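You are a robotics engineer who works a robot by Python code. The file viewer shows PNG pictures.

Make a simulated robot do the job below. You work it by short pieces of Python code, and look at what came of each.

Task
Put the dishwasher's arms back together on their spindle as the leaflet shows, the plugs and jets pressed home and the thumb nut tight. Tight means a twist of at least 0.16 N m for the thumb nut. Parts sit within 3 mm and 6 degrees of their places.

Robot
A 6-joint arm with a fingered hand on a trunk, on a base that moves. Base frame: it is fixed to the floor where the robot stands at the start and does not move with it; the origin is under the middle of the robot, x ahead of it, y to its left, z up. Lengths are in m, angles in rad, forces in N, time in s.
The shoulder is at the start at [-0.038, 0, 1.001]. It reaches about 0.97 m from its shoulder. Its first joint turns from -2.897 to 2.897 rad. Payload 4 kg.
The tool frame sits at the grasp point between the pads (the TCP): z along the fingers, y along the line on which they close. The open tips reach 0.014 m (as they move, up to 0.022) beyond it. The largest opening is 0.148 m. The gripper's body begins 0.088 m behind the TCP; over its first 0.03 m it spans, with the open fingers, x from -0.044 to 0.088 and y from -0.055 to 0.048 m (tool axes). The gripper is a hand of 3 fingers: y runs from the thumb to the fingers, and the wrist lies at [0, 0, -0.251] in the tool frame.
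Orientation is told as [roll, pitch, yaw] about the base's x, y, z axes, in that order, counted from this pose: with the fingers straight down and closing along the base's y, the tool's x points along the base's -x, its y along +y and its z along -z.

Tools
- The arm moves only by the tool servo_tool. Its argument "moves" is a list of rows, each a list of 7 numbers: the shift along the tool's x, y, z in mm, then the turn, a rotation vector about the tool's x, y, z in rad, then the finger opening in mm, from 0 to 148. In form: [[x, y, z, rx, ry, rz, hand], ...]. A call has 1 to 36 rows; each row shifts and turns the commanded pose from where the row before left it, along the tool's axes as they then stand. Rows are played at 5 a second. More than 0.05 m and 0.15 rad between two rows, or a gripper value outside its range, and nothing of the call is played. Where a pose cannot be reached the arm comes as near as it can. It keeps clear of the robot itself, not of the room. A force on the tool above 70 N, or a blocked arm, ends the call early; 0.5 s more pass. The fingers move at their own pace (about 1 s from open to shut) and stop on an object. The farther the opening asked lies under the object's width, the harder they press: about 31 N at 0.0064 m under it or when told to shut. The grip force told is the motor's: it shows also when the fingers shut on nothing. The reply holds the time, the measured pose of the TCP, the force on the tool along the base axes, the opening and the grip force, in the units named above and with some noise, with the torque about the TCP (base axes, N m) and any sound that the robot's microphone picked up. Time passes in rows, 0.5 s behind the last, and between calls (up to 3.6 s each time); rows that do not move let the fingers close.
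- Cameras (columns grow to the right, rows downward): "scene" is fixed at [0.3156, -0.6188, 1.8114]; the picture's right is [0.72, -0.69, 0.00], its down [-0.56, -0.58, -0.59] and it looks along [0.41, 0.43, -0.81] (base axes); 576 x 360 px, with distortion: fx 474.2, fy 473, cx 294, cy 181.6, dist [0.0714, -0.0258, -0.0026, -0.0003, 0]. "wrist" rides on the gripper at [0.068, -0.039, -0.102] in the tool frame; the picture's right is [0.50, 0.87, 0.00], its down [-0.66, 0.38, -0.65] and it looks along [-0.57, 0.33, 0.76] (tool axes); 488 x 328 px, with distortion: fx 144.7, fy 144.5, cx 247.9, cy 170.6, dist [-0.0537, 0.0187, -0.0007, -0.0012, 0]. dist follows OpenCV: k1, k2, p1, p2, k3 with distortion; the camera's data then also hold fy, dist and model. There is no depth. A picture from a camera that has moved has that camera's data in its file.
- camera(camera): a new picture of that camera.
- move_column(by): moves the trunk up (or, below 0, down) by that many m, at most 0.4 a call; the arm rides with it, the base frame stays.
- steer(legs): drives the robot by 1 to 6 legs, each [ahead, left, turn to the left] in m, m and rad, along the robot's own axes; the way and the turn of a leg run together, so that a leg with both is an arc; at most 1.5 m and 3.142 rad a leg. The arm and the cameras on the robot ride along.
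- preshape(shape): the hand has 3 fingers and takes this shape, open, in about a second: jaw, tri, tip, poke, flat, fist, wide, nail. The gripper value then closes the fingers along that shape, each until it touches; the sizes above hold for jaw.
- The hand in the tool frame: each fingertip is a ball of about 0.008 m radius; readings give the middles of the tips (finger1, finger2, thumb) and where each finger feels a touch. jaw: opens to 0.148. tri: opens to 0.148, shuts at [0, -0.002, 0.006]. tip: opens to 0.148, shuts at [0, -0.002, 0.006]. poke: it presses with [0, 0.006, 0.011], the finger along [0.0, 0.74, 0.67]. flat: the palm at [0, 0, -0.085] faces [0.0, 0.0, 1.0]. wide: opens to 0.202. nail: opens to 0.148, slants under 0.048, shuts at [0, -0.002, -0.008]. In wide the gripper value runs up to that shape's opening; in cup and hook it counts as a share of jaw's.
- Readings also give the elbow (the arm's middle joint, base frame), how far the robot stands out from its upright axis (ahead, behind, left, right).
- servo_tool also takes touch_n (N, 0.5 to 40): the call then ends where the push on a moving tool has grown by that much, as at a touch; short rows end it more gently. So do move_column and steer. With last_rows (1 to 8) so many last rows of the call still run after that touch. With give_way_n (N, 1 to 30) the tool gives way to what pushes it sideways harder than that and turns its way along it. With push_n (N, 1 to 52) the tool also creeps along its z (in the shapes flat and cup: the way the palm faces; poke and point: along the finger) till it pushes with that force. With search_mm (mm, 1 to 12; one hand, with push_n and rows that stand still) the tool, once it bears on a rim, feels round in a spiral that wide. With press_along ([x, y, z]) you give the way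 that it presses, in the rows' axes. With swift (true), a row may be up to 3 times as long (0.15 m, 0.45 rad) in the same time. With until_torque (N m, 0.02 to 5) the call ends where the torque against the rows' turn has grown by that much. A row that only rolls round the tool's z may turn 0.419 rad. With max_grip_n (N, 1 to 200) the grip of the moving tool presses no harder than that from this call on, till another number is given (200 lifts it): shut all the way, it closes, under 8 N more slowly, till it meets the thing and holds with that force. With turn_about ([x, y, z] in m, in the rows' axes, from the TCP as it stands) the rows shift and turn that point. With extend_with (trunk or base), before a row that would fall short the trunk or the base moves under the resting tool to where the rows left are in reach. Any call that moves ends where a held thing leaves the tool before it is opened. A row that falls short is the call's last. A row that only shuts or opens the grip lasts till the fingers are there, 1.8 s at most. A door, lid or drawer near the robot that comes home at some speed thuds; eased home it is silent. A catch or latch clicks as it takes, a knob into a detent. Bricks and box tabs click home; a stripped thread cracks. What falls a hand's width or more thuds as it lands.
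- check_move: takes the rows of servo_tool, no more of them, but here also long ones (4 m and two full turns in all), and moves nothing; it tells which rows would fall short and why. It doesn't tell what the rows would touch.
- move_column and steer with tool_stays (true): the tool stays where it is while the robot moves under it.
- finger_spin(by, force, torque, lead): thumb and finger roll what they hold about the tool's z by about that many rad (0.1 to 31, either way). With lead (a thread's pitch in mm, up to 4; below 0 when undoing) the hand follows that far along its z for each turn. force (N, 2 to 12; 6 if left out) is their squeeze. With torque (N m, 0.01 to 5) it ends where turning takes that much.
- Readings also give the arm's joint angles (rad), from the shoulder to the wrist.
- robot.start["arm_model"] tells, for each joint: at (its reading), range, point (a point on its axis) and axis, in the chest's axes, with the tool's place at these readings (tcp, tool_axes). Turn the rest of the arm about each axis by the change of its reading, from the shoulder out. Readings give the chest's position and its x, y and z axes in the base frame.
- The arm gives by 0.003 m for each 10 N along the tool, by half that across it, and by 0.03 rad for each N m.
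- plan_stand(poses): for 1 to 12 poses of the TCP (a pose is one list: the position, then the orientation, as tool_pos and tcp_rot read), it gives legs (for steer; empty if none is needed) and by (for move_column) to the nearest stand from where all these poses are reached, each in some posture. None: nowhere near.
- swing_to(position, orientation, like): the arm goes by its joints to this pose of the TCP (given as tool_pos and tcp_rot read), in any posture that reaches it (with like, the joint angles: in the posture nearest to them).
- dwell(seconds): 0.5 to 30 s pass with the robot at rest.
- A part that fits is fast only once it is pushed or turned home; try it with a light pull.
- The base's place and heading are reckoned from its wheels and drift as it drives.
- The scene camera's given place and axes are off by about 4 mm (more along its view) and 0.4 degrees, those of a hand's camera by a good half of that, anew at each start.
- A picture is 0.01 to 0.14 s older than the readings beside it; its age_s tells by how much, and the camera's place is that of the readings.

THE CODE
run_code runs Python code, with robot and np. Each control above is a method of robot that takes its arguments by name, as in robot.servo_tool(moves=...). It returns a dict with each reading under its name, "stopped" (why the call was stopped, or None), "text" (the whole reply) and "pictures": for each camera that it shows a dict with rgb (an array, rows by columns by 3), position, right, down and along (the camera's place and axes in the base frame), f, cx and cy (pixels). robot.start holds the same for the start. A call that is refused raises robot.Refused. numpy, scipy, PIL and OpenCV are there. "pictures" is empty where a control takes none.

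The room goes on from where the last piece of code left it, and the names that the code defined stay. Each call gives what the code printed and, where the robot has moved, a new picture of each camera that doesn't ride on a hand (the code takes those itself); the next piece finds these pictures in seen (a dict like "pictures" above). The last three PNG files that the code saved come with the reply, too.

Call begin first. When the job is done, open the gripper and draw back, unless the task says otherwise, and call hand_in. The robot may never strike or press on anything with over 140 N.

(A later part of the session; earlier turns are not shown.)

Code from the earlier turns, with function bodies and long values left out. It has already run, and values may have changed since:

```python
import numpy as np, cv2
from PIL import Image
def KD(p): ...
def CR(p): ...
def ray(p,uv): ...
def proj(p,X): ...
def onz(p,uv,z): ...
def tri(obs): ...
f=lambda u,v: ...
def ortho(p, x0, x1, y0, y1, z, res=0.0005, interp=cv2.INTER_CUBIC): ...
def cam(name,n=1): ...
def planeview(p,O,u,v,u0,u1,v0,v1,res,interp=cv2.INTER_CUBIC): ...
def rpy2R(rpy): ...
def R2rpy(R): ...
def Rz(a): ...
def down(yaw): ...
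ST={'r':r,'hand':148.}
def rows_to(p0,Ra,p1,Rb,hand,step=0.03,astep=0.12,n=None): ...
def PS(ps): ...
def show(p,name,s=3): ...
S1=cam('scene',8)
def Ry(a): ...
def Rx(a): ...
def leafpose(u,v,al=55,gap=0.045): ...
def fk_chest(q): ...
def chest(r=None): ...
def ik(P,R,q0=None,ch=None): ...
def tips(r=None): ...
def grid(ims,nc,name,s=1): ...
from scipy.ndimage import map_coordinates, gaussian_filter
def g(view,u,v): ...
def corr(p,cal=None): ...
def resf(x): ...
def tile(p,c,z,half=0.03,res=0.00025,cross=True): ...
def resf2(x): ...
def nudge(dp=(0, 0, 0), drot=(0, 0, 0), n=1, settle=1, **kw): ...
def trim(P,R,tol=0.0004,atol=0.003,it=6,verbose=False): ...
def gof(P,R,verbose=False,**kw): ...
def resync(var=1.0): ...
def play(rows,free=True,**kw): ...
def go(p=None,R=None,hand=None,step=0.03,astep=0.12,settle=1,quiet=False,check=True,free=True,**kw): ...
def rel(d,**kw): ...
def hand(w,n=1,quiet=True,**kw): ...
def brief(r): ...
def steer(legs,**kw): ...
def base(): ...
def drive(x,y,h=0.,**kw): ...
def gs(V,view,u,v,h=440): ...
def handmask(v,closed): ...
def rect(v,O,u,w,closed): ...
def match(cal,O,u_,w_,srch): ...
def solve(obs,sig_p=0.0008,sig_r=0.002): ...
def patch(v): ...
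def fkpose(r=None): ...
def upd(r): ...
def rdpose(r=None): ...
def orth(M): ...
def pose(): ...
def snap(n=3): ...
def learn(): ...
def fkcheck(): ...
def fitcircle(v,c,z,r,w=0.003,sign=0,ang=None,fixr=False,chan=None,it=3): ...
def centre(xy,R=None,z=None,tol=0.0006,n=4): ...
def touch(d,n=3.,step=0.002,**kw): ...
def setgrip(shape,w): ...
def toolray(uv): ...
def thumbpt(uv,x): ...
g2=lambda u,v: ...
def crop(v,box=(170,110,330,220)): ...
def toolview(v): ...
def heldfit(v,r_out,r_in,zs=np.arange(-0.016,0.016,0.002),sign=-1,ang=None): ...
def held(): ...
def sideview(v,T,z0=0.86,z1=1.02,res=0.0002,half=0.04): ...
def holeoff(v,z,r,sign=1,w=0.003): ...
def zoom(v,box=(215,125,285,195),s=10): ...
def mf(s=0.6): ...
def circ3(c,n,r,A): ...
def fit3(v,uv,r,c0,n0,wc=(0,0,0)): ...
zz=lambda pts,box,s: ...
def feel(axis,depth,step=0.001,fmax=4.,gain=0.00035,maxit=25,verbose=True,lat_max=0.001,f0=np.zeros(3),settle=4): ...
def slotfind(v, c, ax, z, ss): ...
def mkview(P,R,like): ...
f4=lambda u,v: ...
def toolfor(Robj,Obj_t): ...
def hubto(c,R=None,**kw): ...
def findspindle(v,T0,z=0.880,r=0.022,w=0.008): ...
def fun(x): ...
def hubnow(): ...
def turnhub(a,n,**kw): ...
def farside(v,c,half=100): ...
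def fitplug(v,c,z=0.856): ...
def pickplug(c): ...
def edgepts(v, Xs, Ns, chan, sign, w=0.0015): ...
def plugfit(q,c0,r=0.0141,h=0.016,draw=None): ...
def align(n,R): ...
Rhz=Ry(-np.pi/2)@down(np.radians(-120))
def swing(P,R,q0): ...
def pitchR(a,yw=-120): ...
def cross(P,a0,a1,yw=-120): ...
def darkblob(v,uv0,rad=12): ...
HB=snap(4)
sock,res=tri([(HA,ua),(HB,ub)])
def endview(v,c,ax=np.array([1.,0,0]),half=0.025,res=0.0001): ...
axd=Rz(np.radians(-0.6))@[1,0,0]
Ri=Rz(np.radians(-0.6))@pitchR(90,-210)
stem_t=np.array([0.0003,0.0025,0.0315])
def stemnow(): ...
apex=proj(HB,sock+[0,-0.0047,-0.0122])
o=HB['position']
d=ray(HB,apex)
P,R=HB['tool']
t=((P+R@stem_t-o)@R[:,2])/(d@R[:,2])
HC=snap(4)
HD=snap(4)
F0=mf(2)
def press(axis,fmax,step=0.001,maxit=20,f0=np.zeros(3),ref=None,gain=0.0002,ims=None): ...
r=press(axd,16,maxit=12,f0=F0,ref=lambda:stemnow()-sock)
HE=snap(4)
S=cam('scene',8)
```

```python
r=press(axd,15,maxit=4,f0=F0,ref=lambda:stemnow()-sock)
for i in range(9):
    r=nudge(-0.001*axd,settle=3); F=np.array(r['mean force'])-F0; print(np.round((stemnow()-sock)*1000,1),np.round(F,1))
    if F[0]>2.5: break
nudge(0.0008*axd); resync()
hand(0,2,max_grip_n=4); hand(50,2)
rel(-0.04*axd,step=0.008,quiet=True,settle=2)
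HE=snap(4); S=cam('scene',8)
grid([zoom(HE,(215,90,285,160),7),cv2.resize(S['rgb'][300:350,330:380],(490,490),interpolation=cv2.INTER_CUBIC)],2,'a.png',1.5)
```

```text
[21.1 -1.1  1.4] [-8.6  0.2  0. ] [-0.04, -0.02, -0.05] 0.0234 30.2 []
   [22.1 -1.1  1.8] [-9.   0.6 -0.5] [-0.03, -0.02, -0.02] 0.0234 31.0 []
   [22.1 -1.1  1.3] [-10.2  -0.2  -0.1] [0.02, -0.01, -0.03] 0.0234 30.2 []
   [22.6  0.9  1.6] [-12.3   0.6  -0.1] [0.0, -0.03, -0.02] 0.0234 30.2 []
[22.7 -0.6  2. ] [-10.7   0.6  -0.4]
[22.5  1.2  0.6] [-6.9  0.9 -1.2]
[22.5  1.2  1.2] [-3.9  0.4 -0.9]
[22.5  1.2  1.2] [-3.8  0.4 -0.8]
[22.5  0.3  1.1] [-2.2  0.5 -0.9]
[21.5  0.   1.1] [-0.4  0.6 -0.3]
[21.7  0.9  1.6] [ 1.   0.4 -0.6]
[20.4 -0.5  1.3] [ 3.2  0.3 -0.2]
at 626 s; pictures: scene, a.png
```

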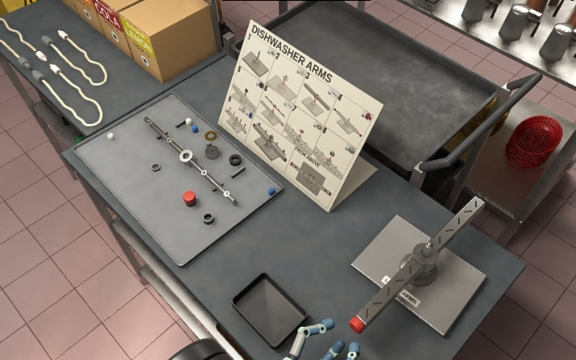

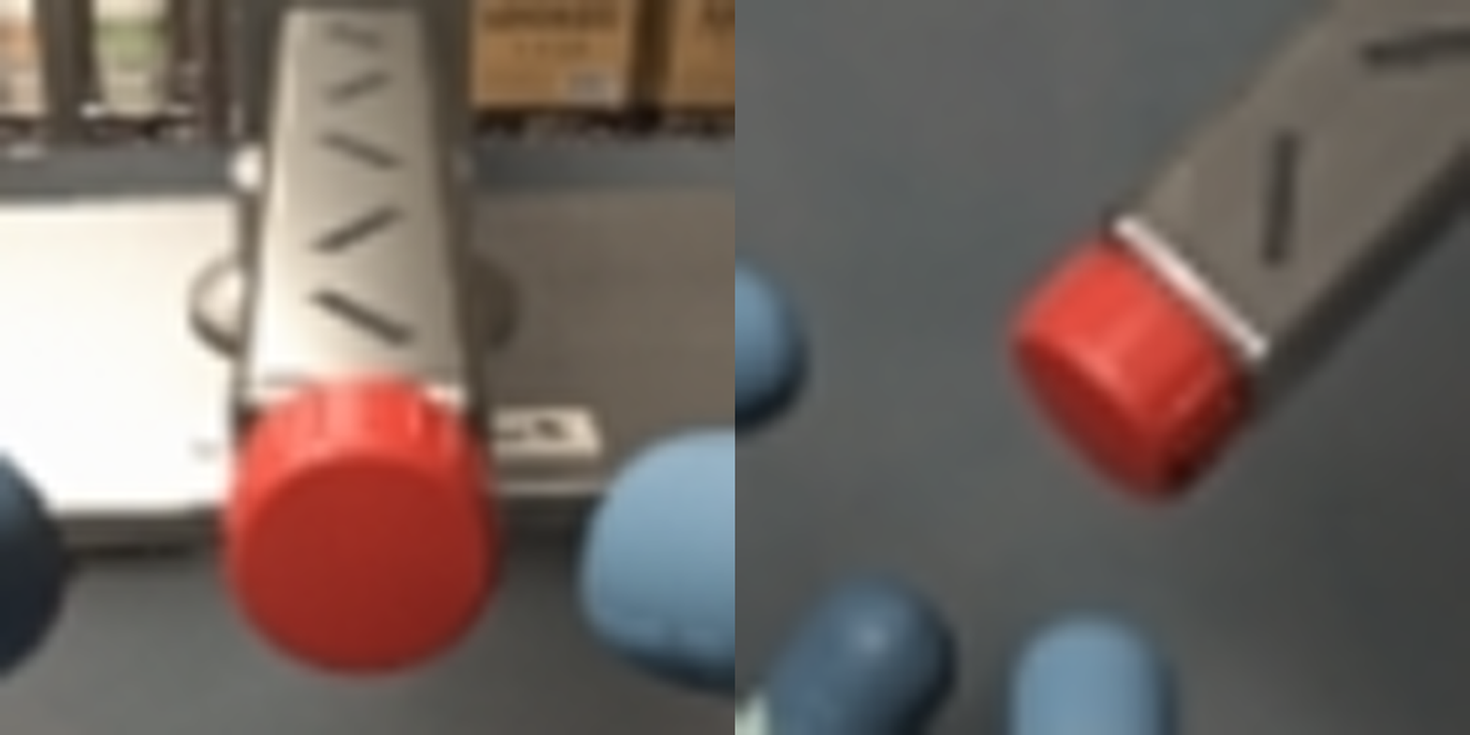

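```python
def uncross():
    P=ST['cmd'][0]
    go([0.54,P[1],0.98],None,step=0.015,quiet=True)
    go([0.54,P[1],1.0],Rhz,quiet=True)
    b=base(); Pm=np.array([b[0]+0.54,b[1]+0.54*np.tan(b[2]),1.06])
    go(Pm,pitchR(48),astep=0.08,quiet=True)
    cross(Pm,48,28)
    go(Pm,pitchR(0),astep=0.1,quiet=True)
uncross()
drive(0.16,-0.478,0.0)
go([0.63,-0.478,0.96],down(np.radians(-120)),hand=90,quiet=True,settle=2)
W=snap(4); S=cam('scene',8)
Image.fromarray(ortho(W,0.59,0.68,-0.51,-0.45,0.905,0.0001)).save('a.png')
grid([cv2.resize(x['rgb'][205:345,340:500],(800,700),interpolation=cv2.INTER_CUBIC) for x in (S1,S)],2,'b.png')
```

```text
clock=634.5 tool_pos=[0.5017, -0.4609, 1.0595] tcp_rot=[0.434, 0.235, -2.037] wrist_force=[-0.5, -0.6, 0.1] wrist_torque=[-0.02, -0.01, 0.03] width=0.0502 gripper_force=0.1 | stopped: None
[-0.009, 0.264, 0.0, 2.019, -0.03, 0.286, 0.559]
dt 2.0 base [0.156, -0.4786, 0.001] [0.607, 0.26, 0.35, 0.26] [-0.309, 0.008]
clock=638.0 tool_pos=[0.6985, -0.4767, 1.0589] tcp_rot=[-0.006, 0.003, -2.104] wrist_force=[0.3, -0.2, -0.2] wrist_torque=[0.0, 0.02, -0.01] width=0.0502 gripper_force=0.1 | stopped: None
at 640 s; pictures: scene, a.png, b.png
```

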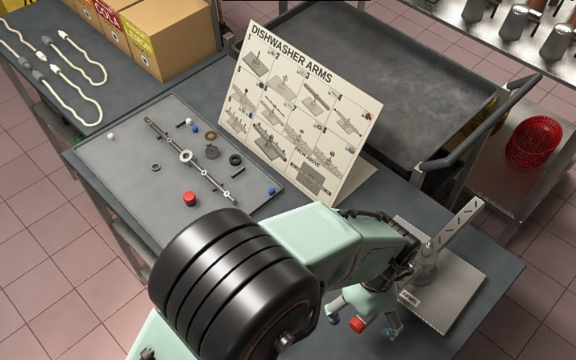

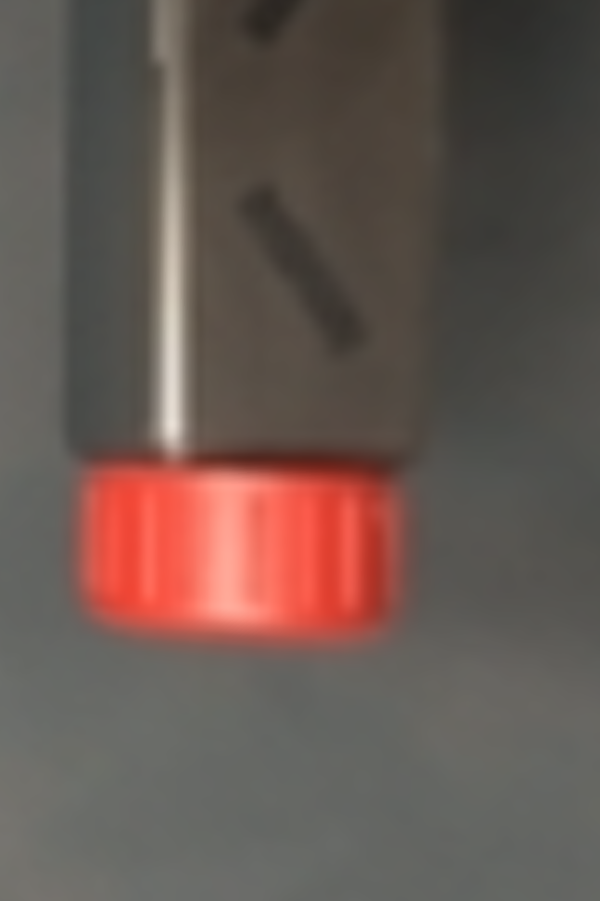

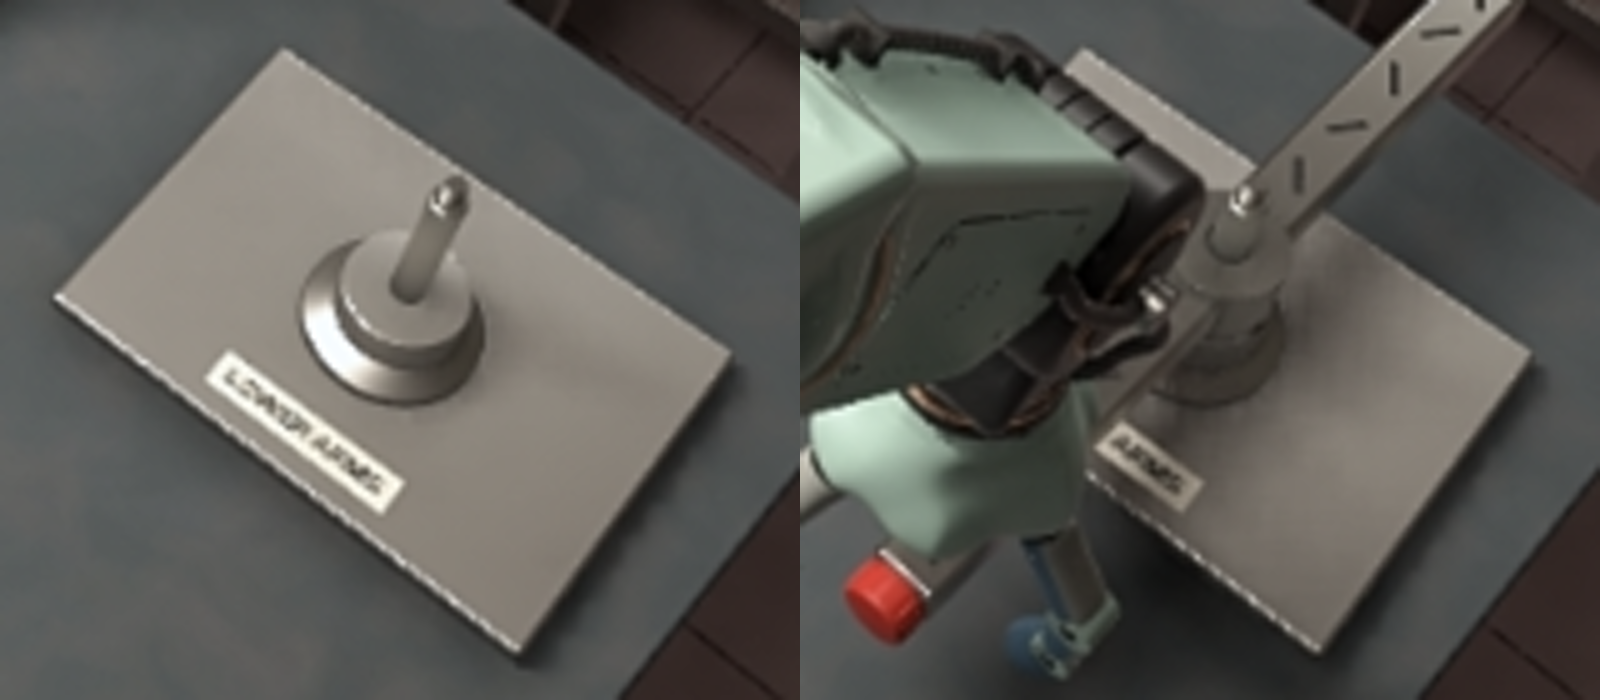

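```python
go([0.66,-0.478,1.0],None,quiet=True)
go([0.835,-0.48,1.0],down(np.radians(-120.6)),quiet=True,settle=2)
W=snap(4)
def findhub(v,T0,z=0.9145,r=0.0255,w=0.006):
    a0=np.degrees(np.arctan2(*(v['position']-T0)[[1,0]]))
    c,rr,e=fitcircle(v,T0,z,r,w=w,ang=a0+np.r_[np.arange(-150,151,5)],fixr=True,it=6); return c,e
c,e=findhub(W,np.array([0.835,-0.48,0.9])); print(c,e)
grid([tile(W,c,0.9145,0.04,0.00012),tile(W,c,0.9645,0.04,0.00012)],2,'t.png')
```

```text
[ 0.8373 -0.4805  0.9145] 0.0002941407843396037
at 643 s; pictures: scene, t.png
```

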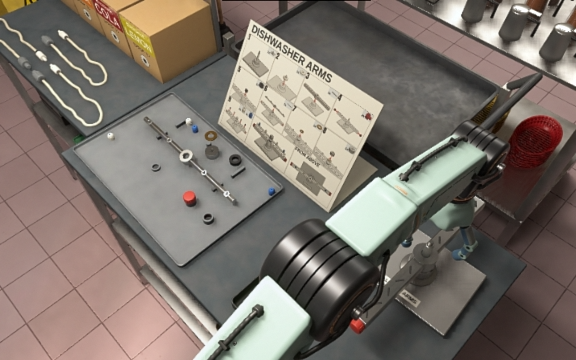

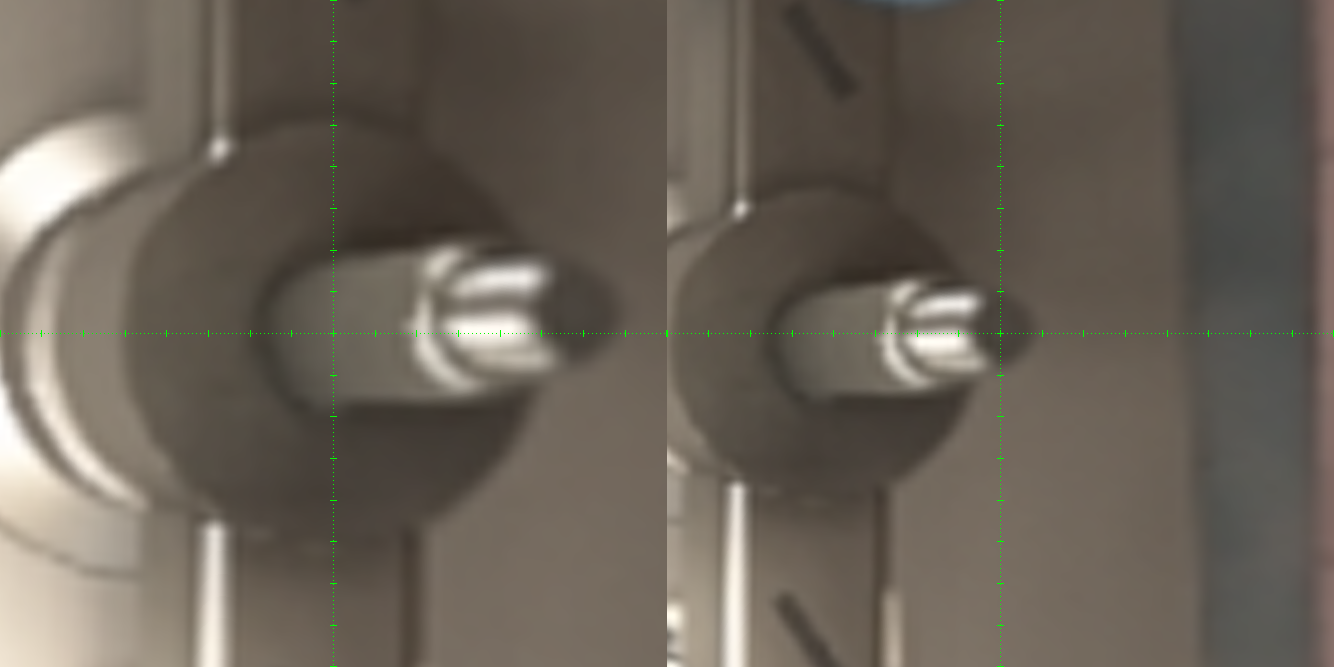

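```python
T=np.array([0.8373,-0.4808,0.9645])
go([T[0],T[1],0.935],None,step=0.012,quiet=True)
r=go([T[0],T[1],0.903],None,step=0.003,touch_n=3)
def armangle(v,T,z=0.9092,ss=(0.0835,0.117,0.1505,0.184),guess=0.):
    # azimuth at which the dark slots fit best
    g=v['rgb'].astype(np.float32).mean(2); best=[]
    for a in guess+np.arange(-14,14,0.1):
        ax=np.array([np.cos(np.radians(a)),np.sin(np.radians(a)),0]); ay=np.cross([0,0,1],ax); sc=0
        for sgn in (1,-1):
            for s_ in ss:
                c=np.array([T[0],T[1],z])+sgn*s_*ax
                uv=proj(v,np.array([c,c+0.0075*ay,c-0.0075*ay]))
                if (uv<1).any() or (uv[:,0]>486).any() or (uv[:,1]>255).any(): continue
                i=map_coordinates(g,[uv[:,1],uv[:,0]],order=1); sc+=(min(i[1],i[2])-i[0])/(i.mean()+20)
        best.append((sc,a))
    return max(best)[::-1]
print(armangle(snap(),T))
if not r['stopped']:
    for yw in (-60,0,45,65):
        r=go([T[0],T[1],0.903],down(np.radians(yw)),astep=0.05 if yw<60 else 0.02,settle=0 if yw<60 else 4,until_torque=0.5,free=False,quiet=True)
        if r['stopped']: break
brief(r); W=snap(); print(armangle(W,T)); show(W,'wrist.png')
```

```text
clock=646.9 tool_pos=[0.8365, -0.4814, 0.9035] tcp_rot=[0.001, -0.002, -2.104] wrist_force=[1.1, 0.0, -0.3] wrist_torque=[0.01, -0.01, 0.01] width=0.0901 gripper_force=0.1 | stopped: None
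(np.float64(-10.700000000000012), np.float32(0.18290141))
clock=664.5 tool_pos=[0.8366, -0.481, 0.9035] tcp_rot=[0.001, 0.003, 1.139] wrist_force=[-0.6, -0.5, 0.0] mean force=[-0.17, -0.24, -0.22] wrist_torque=[0.03, 0.01, -0.06] width=0.0899 gripper_force=0.0 | stopped: None
   > touch: [-, -, [-0.0066, -0.0504, 0.0052]]
(np.float64(8.499999999999922), np.float32(0.3438566))
at 665 s; pictures: scene, wrist.png
```

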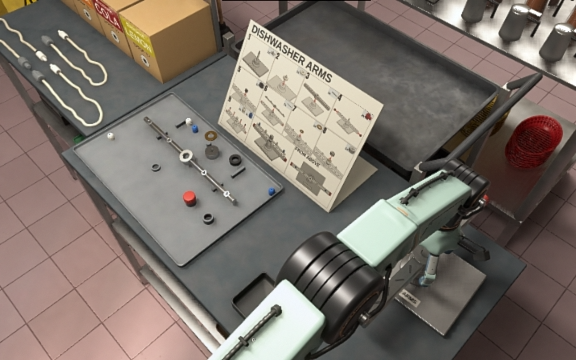

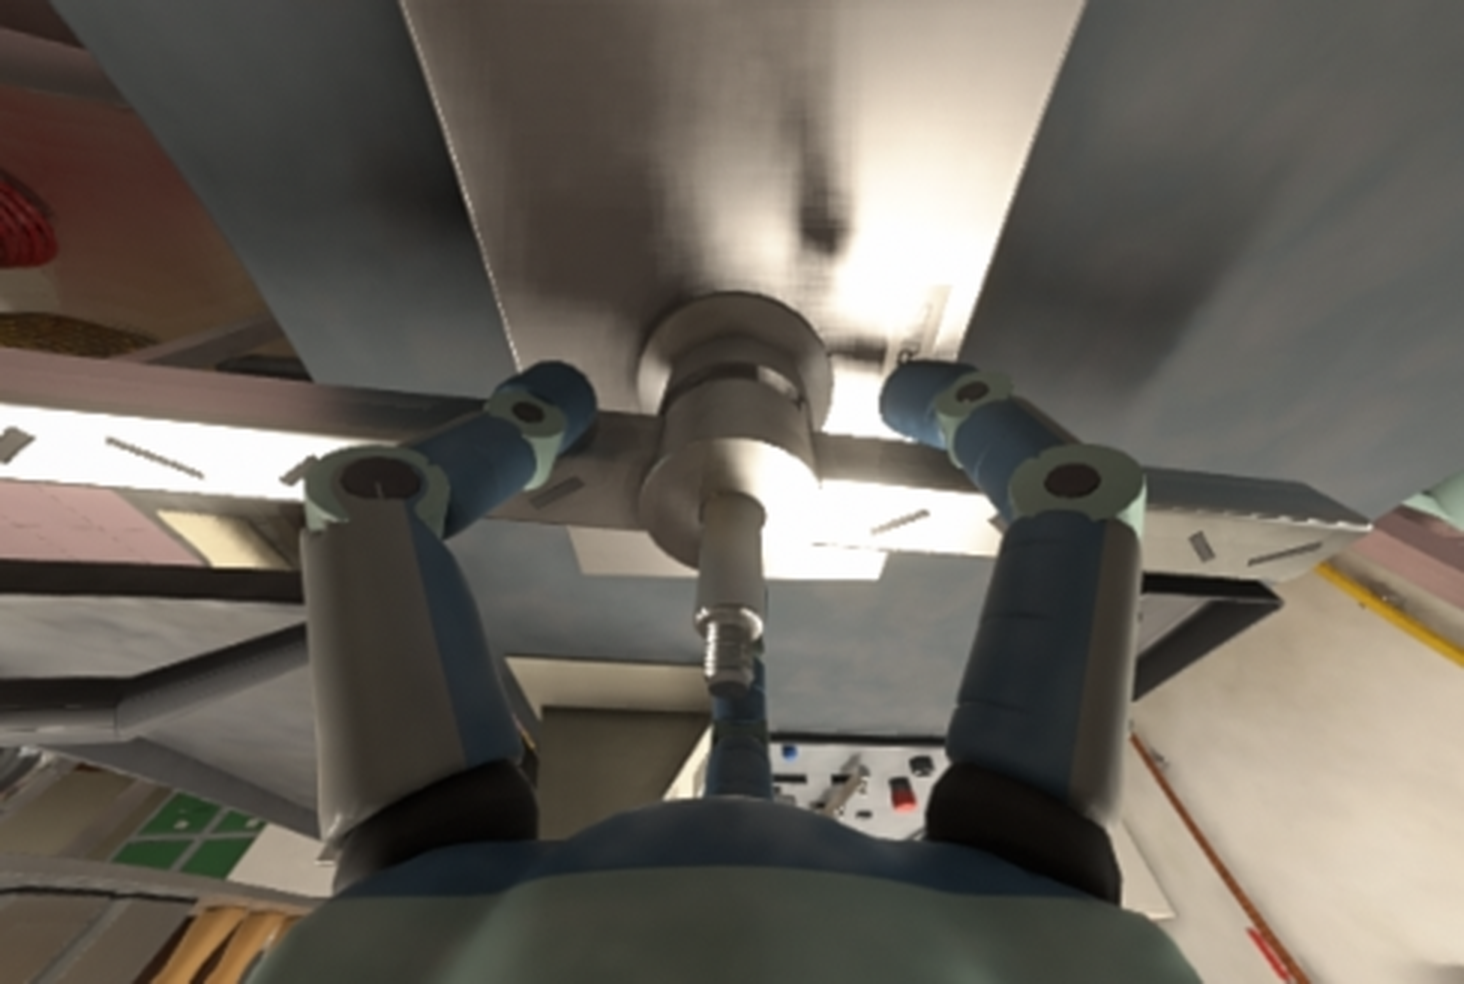

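```python
X=onz(W,np.array([f(1285,554),f(1201,545),f(153,457),f(15,445)]),0.9092); print(X, np.degrees(np.arctan2(*(X[3]-X[0])[[1,0]])))
go(None,down(np.radians(60)),astep=0.03,quiet=True)
go([T[0],T[1],1.0],None,step=0.01,quiet=True)
go([0.80,T[1],1.0],down(np.radians(-30)),quiet=True)
go([0.60,T[1],1.0],down(np.radians(-120)),quiet=True)
drive(0.10,0.02)
go([0.585,0.029,0.91],down(np.radians(-120)),quiet=True,settle=2)
W=snap(); c,rr,e=fitcircle(W,[0.585,0.029],0.856,0.0142,w=0.012,sign=-1,chan=[1,-0.5,-0.5],ang=farside(W,[0.585,0.029]),fixr=True,it=7); print(c,e)
grid([tile(W,c,0.856,0.03,0.0001)],1,'t.png')
```

```text
[[ 0.6541 -0.4755  0.9092]
 [ 0.6857 -0.477   0.9092]
 [ 0.9934 -0.4826  0.9092]
 [ 1.0206 -0.4831  0.9092]] -1.1987440479975466
dt 4.8 base [0.1002, 0.0331, -0.011] [0.514, 0.26, 0.351, 0.26] [-0.309, 0.008]
clock=679.3 tool_pos=[0.5414, 0.0254, 1.001] tcp_rot=[0.0, 0.002, -2.099] wrist_force=[0.3, 0.2, -0.9] wrist_torque=[-0.01, 0.0, 0.0] width=0.0898 gripper_force=0.1 | stopped: None
[0.5899 0.0264 0.856 ] 6.595867901590391e-05
at 681 s; pictures: scene, t.png
```

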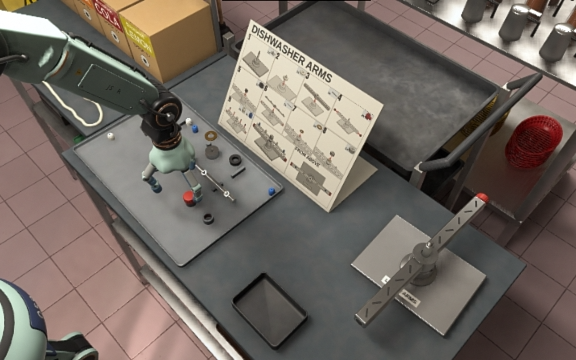

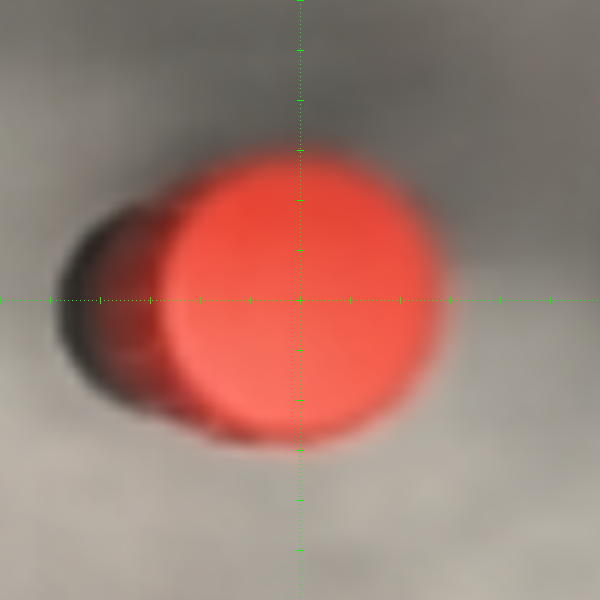

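```python
c=pickplug(c)
rel([0,0,0.03],step=0.01,quiet=True)
def gripcentre(n=6):
    X=[]
    for i in range(n):
        r=upd(robot.dwell(seconds=0.5)); X.append(r['touch'])
    X=np.mean(np.array(X,float),0); A=np.c_[2*X[:,:2],np.ones(3)]; sol=np.linalg.solve(A,(X[:,:2]**2).sum(1))
    print('  grip centre',np.round(sol[:2]*1000,2),'r',round(np.sqrt(sol[2]+sol[:2]@sol[:2])*1000,2),'z',np.round(X[:,2]*1000,1)); return sol[:2]
gc=gripcentre()
W=snap(4); grid([zoom(W,(195,90,305,200),6)],1,'a.png')
go([0.55,0.02,1.06],down(np.radians(-120)),quiet=True)
drive(-0.04,-0.478)
b=base(); Pm=np.array([b[0]+0.54,b[1]+0.54*np.tan(b[2]),1.06])
go(Pm,pitchR(28),quiet=True,astep=0.08)
cross(Pm,28,48)
go([0.54,-0.478,1.0],Rhz,step=0.015,astep=0.08,quiet=True)
go([0.555,-0.478,0.94],Rhz,step=0.015,quiet=True)
go([0.555,-0.478,0.897],Rhz,step=0.004,touch_n=5,settle=2)
HA=snap(4); show(HA,'wrist.png')
```

```text
jaw width 0.0463 [[0.0272, 0.0148, 0.006], [-0.0263, 0.0155, 0.0063], [-0.0001, -0.0308, 0.0062]]
  plug [0.5905 0.0267 0.856 ] 0.0144 tool [0.59   0.027  0.8778]
  plug [0.5902 0.0257 0.856 ] 0.0142 tool [0.5897 0.025  0.8547]
clock=689.8 tool_pos=[0.5915, 0.0248, 0.8536] tcp_rot=[0.0, 0.004, -2.099] wrist_force=[-0.2, 1.0, -0.8] mean force=[0.12, 0.49, -0.02] wrist_torque=[0.01, 0.0, -0.02] width=0.0245 gripper_force=12.4 | stopped: None
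   > touch: [[0.014, 0.0081, 0.0061], [-0.0108, 0.0075, 0.0053], [0.0001, -0.0128, 0.0065]]
[[ 0.0182  0.0111  0.0068]
 [-0.0159  0.0091  0.0045]
 [-0.0005 -0.0175  0.0055]]
clock=692.7 tool_pos=[0.5911, 0.0252, 0.8789] tcp_rot=[0.0, 0.002, -2.099] wrist_force=[-0.7, -0.9, 0.6] wrist_torque=[-0.05, 0.01, -0.03] width=0.0241 gripper_force=12.3 | stopped: None
   > touch: [[0.0136, 0.0082, 0.0059], [-0.0117, 0.0067, 0.0056], [-0.0004, -0.0134, 0.0061]]
   fk [0.5898 0.0261 0.8785]
  grip centre [1.65 1.01] r 14.04 z [6.4 5.9 6.1]
dt 5.6 base [-0.0349, -0.482, 0.012] [0.509, 0.26, 0.35, 0.26] [-0.309, 0.008]
clock=704.3 tool_pos=[0.4128, -0.4875, 1.0601] tcp_rot=[0.003, -0.003, -2.069] wrist_force=[0.8, -0.6, 0.7] wrist_torque=[-0.04, 0.01, 0.06] width=0.024 gripper_force=12.3 | stopped: None
   > touch: [[0.0142, 0.0081, 0.0066], [-0.0116, 0.0066, 0.0056], [-0.0001, -0.013, 0.006]]
clock=707.7 tool_pos=[0.5049, -0.4756, 1.0597] tcp_rot=[0.764, 0.382, -1.94] wrist_force=[-0.2, 0.5, 0.1] wrist_torque=[-0.02, 0.0, 0.0] width=0.0241 gripper_force=13.5 | stopped: None
   > touch: [[0.0142, 0.0085, 0.0052], [-0.0107, 0.0068, 0.0059], [0.0002, -0.0129, 0.0061]]
[-0.005, 0.243, 0.0, 2.276, 0.042, -0.298, 0.494]
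clock=715.2 tool_pos=[0.5545, -0.4789, 0.8983] tcp_rot=[1.571, 0.526, -1.573] wrist_force=[0.3, 0.7, 0.6] mean force=[0.28, 0.21, 0.12] wrist_torque=[0.05, 0.04, 0.01] width=0.0242 gripper_force=12.2 | stopped: None
   > touch: [[0.014, 0.0075, 0.0051], [-0.0113, 0.0078, 0.0061], [0.0004, -0.0136, 0.0067]]
at 715 s; pictures: scene, a.png, wrist.png
```

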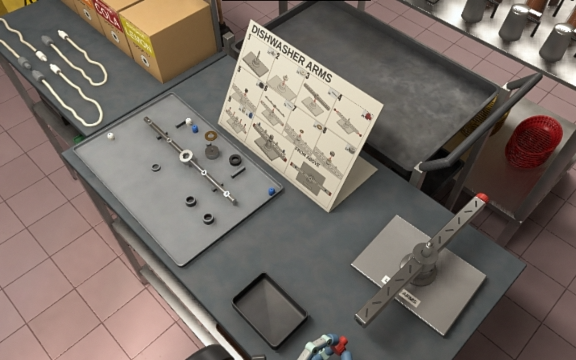

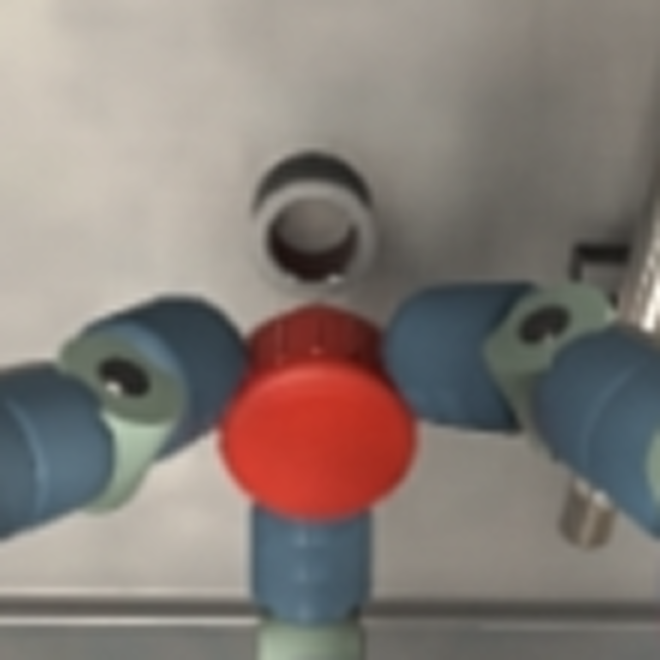

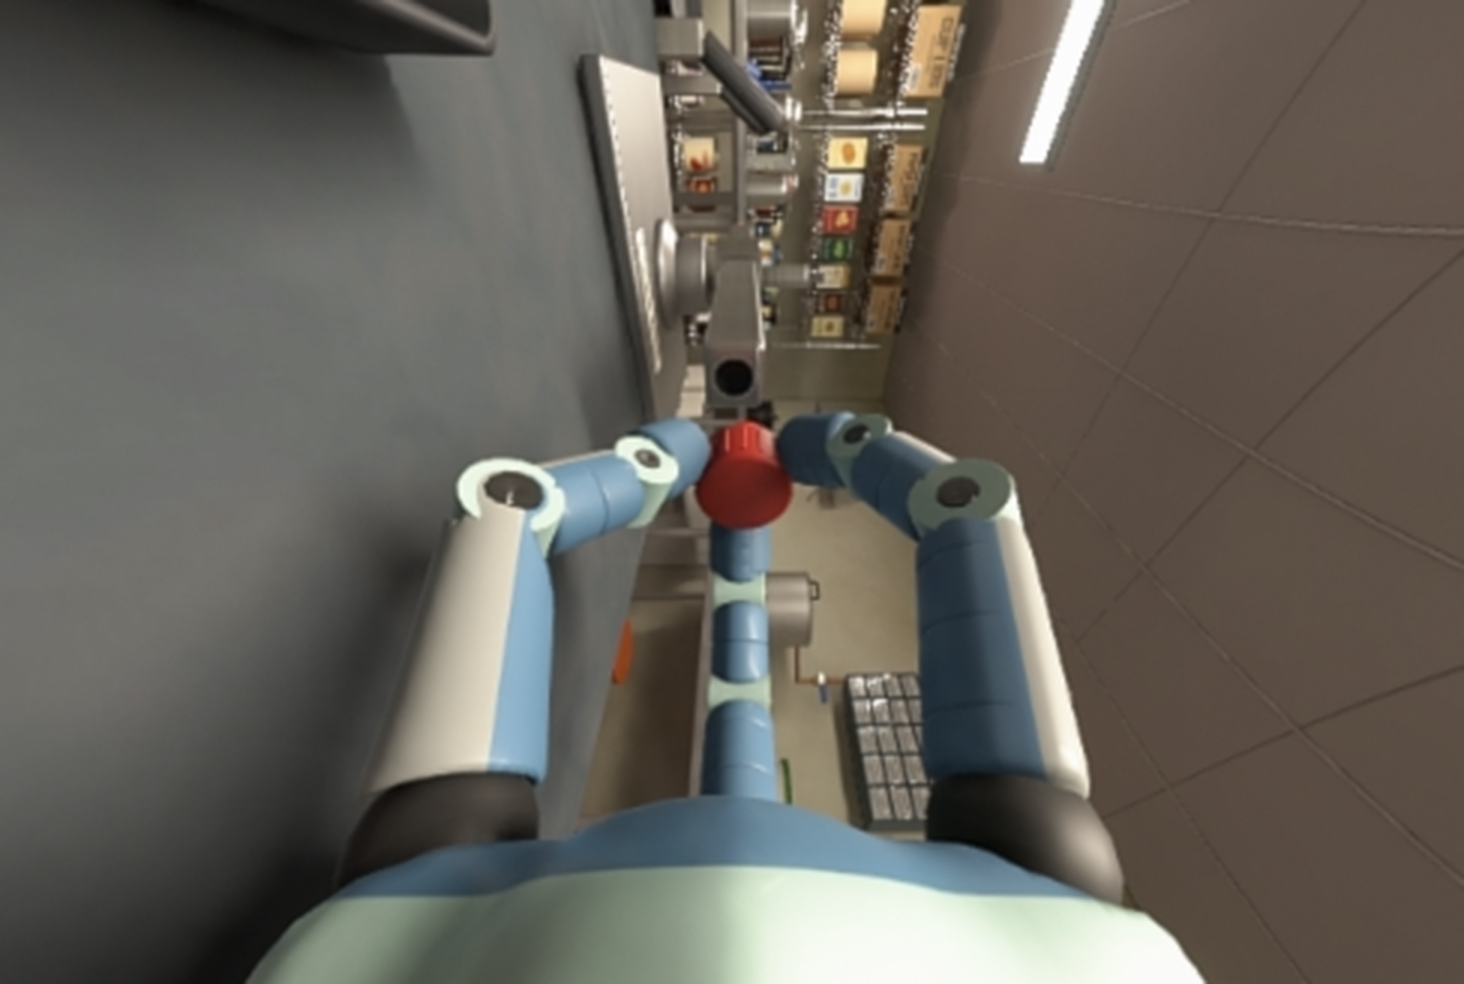

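```python
ua,ra=darkblob(HA,f(733,378))
go([0.555,-0.478,0.905],Rhz,step=0.006,quiet=True)
go(None,pitchR(90,-210),astep=0.1,quiet=True,settle=1)
go([0.555,-0.478,0.901],None,step=0.004,quiet=True,settle=2)
HB=snap(4); guess=proj(HB,onz(HA,ua,0.8946)*0+HA['position']+ray(HA,ua)*(0.632-HA['position'][0])/ray(HA,ua)[0])
ub,rb=darkblob(HB,guess); sock,res=tri([(HA,ua),(HB,ub)]); print('socket',sock,res,ra,rb)
gc=gripcentre()
stem_t=np.array([gc[0],gc[1],0.031])
axd=Rz(np.radians(-1.0))@[1,0,0]; Ri=Rz(np.radians(-1.0))@pitchR(90,-210)
go(sock+[0,0,0.0005]-0.012*axd-Ri@stem_t,Ri,step=0.004,quiet=True,settle=2,touch_n=3)
HC=snap(4); print('stem',stemnow(),'socket',sock)
go(sock+[0,0,0.0005]-0.004*axd-Ri@stem_t,Ri,step=0.002,quiet=True,settle=2,touch_n=3)
HD=snap(4); S=cam('scene',8); print('stem',stemnow(),'socket',sock); F0=mf(2); print(F0)
grid([endview(HB,sock),endview(HC,sock),endview(HD,sock),cv2.resize(S['rgb'][300:350,330:380],(500,500),interpolation=cv2.INTER_CUBIC)],4,'a.png')
Image.fromarray(ortho(HB,0.62,0.88,-0.51,-0.45,0.909,0.0003)).save('b.png')
```

```text
socket [ 0.6258 -0.4739  0.8948] [array([ 0.1, -0.1]), array([0.1, 0.1])] 6.078962769185994 5.53599798854128
  grip centre [1.87 0.85] r 14.23 z [6.2 5.3 6. ]
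stem [ 0.6143 -0.4732  0.896 ] socket [ 0.6258 -0.4739  0.8948]
stem [ 0.6202 -0.4743  0.8948] socket [ 0.6258 -0.4739  0.8948]
[-0.02  0.09 -0.17]
at 731 s; pictures: scene, a.png, b.png
```

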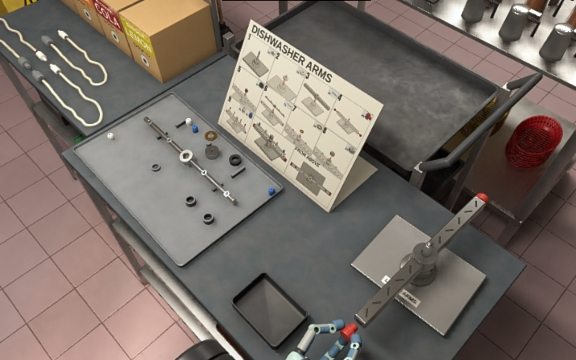

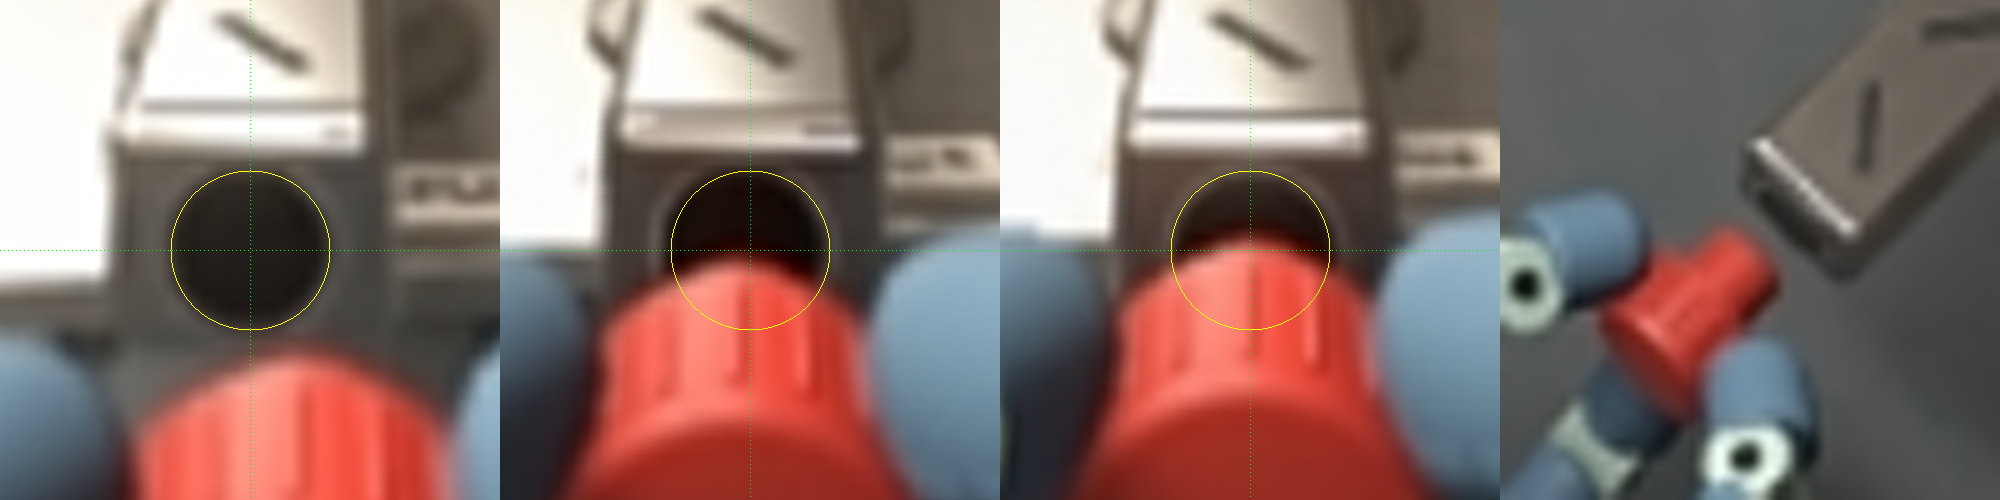

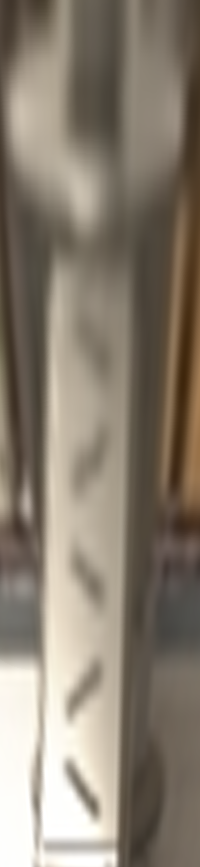

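```python
r=touch(0.016*axd+[0,0,0.0004],3.5,0.001); print('stem-socket',(stemnow()-sock)*1000,mf(1)-F0)
HE=snap(4); S=cam('scene',8)
grid([endview(HE,sock),cv2.resize(S['rgb'][300:350,330:380],(500,500),interpolation=cv2.INTER_CUBIC)],2,'a.png')
```

```text
clock=734.7 tool_pos=[0.6023, -0.4714, 0.8934] tcp_rot=[-1.573, 1.048, 1.554] wrist_force=[-2.6, -0.1, 0.3] wrist_torque=[0.0, 0.0, 0.03] width=0.0242 gripper_force=18.3 | stopped: None
   > touch: [[0.014, 0.008, 0.0054], [-0.0112, 0.0067, 0.0048], [-0.0005, -0.0133, 0.0054]]
   fk [ 0.6042 -0.4725  0.8936]
stem-socket [ 9.4052 -0.7305 -0.0141] [-1.81  0.    0.33]
at 736 s; pictures: scene, a.png
```

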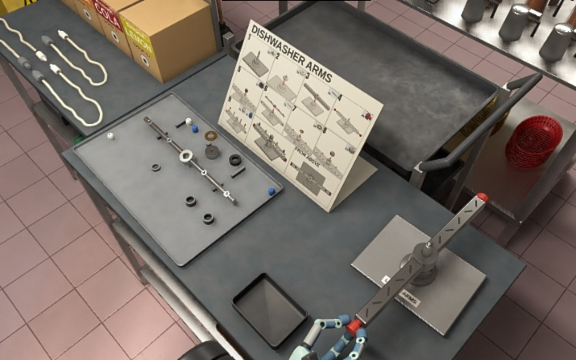

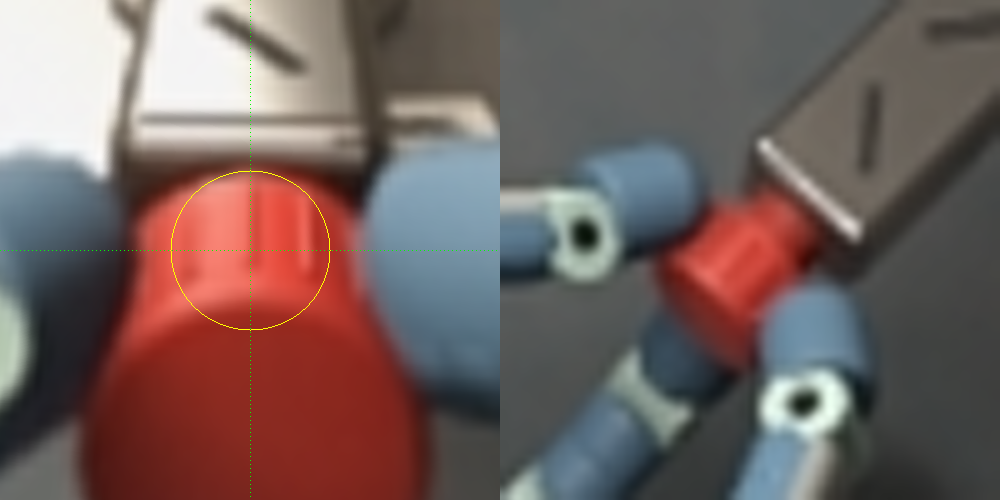

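```python
hand(0,3,max_grip_n=30)
r=press(axd,15,maxit=19,f0=F0,ref=lambda:stemnow()-sock)
HE=snap(4); S=cam('scene',8); brief(r)
grid([endview(HE,sock),cv2.resize(S['rgb'][300:350,330:380],(500,500),interpolation=cv2.INTER_CUBIC)],2,'a.png')
```

```text
[10.1 -0.7 -0.2] [-2.   0.1  0.5] [0.01, -0.02, 0.04] 0.0241 29.6 []
   [10.6 -0.7 -0.5] [-3.3  0.6  0.8] [0.01, -0.03, -0.03] 0.0244 29.7 []
   [12.8 -0.5  0.4] [-3.   0.3  0.7] [0.01, 0.04, 0.0] 0.0244 29.9 []
   [13.  -0.5 -0.3] [-2.7 -0.   1. ] [0.03, -0.02, -0.01] 0.0244 29.8 []
   [13.5 -0.4  0.5] [-2.8 -0.   0.2] [0.0, -0.06, 0.01] 0.0244 30.2 []
   [14.8 -0.4  0.7] [-4.5 -0.   0.3] [0.03, -0.01, 0.01] 0.0244 30.3 []
   [14.4 -0.9 -0.7] [-6.  -0.   0.2] [0.01, 0.0, 0.0] 0.0244 30.2 []
   [15.2 -0.6 -0.7] [-6.7  0.1  1.2] [0.0, 0.0, 0.0] 0.0244 30.4 []
   [15.6 -0.9 -1.1] [-8.1 -0.2  1. ] [-0.02, -0.02, -0.04] 0.0246 29.9 []
   [15.7 -0.9 -1. ] [-9.1  0.1  1.3] [0.03, 0.0, -0.03] 0.0246 30.0 []
   [17.1 -0.1 -0.2] [-10.9   0.4   1.1] [-0.05, 0.0, -0.03] 0.0247 30.0 []
   [17.7 -0.  -0.2] [-11.6   0.    1. ] [0.0, -0.03, -0.01] 0.0252 29.9 []
   [20.3  0.2  0.6] [-9.   0.  -0.5] [0.01, 0.03, -0.02] 0.0245 30.1 ['heard: snap']
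   [20.3  0.1  0.1] [-10.8   0.2   0.5] [0.02, 0.02, -0.04] 0.0249 29.5 []
   [20.7 -0.5  1. ] [-12.7   0.   -0.9] [0.01, -0.05, -0.09] 0.0249 30.3 []
   [20.8 -0.5  0.9] [-12.6   0.1  -0.6] [0.02, -0.05, -0.07] 0.025 29.9 []
   [20.  -0.5 -0.7] [-14.    0.1  -0. ] [0.05, -0.05, -0.1] 0.0252 30.5 []
   [20.5 -0.4  0.1] [-16.1  -0.3   0.1] [0.04, -0.1, -0.15] 0.0251 30.3 []
clock=760.8 tool_pos=[0.615, -0.4736, 0.8948] tcp_rot=[-1.572, 1.047, 1.548] wrist_force=[-16.0, 0.6, -0.4] mean force=[-16.09, -0.24, -0.06] wrist_torque=[0.04, -0.1, -0.15] width=0.0251 gripper_force=30.3 | stopped: None
   > touch: [[0.0133, 0.0096, 0.0061], [-0.0112, 0.0078, 0.0053], [0.0, -0.0131, 0.0046]]
at 761 s; pictures: scene, a.png
```

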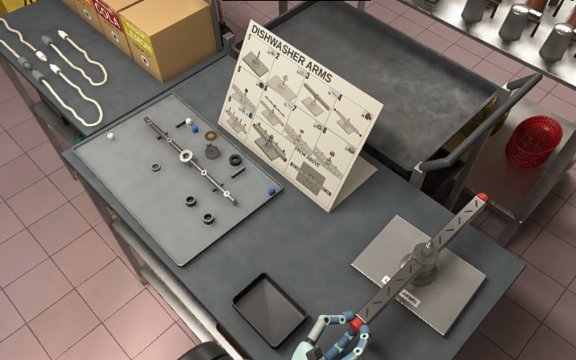

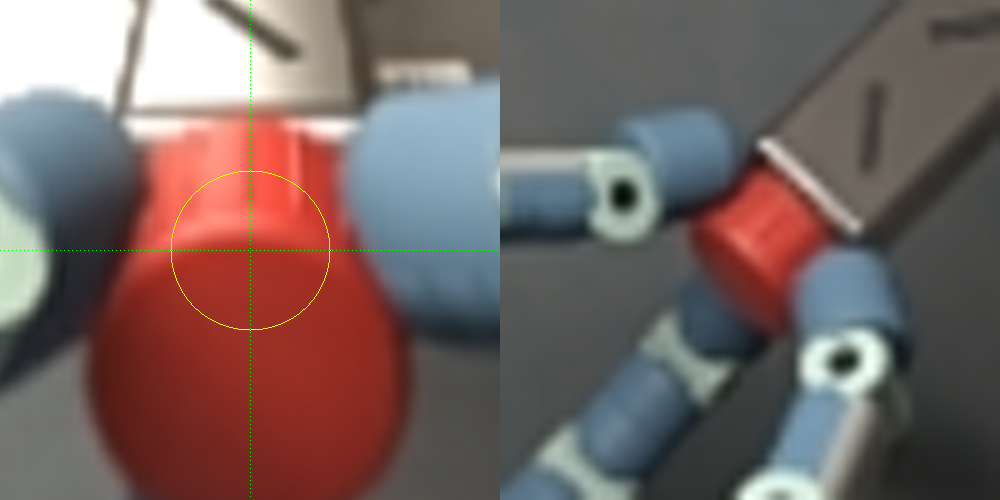

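```python
for i in range(12):
    r=nudge(-0.0012*axd,settle=3); F=np.array(r['mean force'])-F0
    if F[0]>2.5: break
print(np.round((stemnow()-sock)*1000,1),np.round(F,1))
nudge(0.001*axd); resync()
hand(0,2,max_grip_n=4); hand(50,2)
rel(-0.04*axd,step=0.008,quiet=True,settle=2)
uncross()
drive(0.16,-0.478,0.0)
go([0.63,-0.476,0.96],down(np.radians(-120)),hand=90,quiet=True,settle=2)
W=snap(4); A_=ortho(W,0.60,0.68,-0.505,-0.445,0.905,0.00012)
go([0.66,-0.478,1.0],None,quiet=True)
go([0.835,-0.48,1.0],down(np.radians(-121)),quiet=True,settle=2)
W=snap(4); c,e=findhub(W,np.array([0.835,-0.48,0.9])); print(c,e)
grid([A_[:666,:500],tile(W,c,0.9145,0.04,0.00012)[:666,83:583],tile(W,c,0.9645,0.04,0.00012)[:666,83:583]],3,'t.png')
Image.fromarray(ortho(W,0.6,1.07,-0.53,-0.43,0.9092,0.0003).transpose(1,0,2)).save('a.png')
```

```text
[18.2 -0.2  2.8] [ 4.  -0.4 -0.4]
clock=786.1 tool_pos=[0.5045, -0.475, 1.0596] tcp_rot=[0.435, 0.233, -2.037] wrist_force=[0.4, -0.3, 0.2] wrist_torque=[-0.02, -0.01, -0.02] width=0.0508 gripper_force=0.0 | stopped: None
[-0.007, 0.267, 0.0, 2.014, -0.042, 0.288, 0.574]
dt 2.1 base [0.1585, -0.4811, -0.006] [0.608, 0.26, 0.35, 0.26] [-0.309, 0.008]
clock=789.7 tool_pos=[0.6975, -0.4803, 1.0585] tcp_rot=[-0.003, 0.006, -2.12] wrist_force=[-0.7, -0.3, 0.0] wrist_torque=[-0.01, 0.01, 0.04] width=0.0508 gripper_force=0.0 | stopped: None
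[ 0.8334 -0.4782  0.9145] 0.00031675499408485505
at 794 s; pictures: scene, t.png, a.png
```

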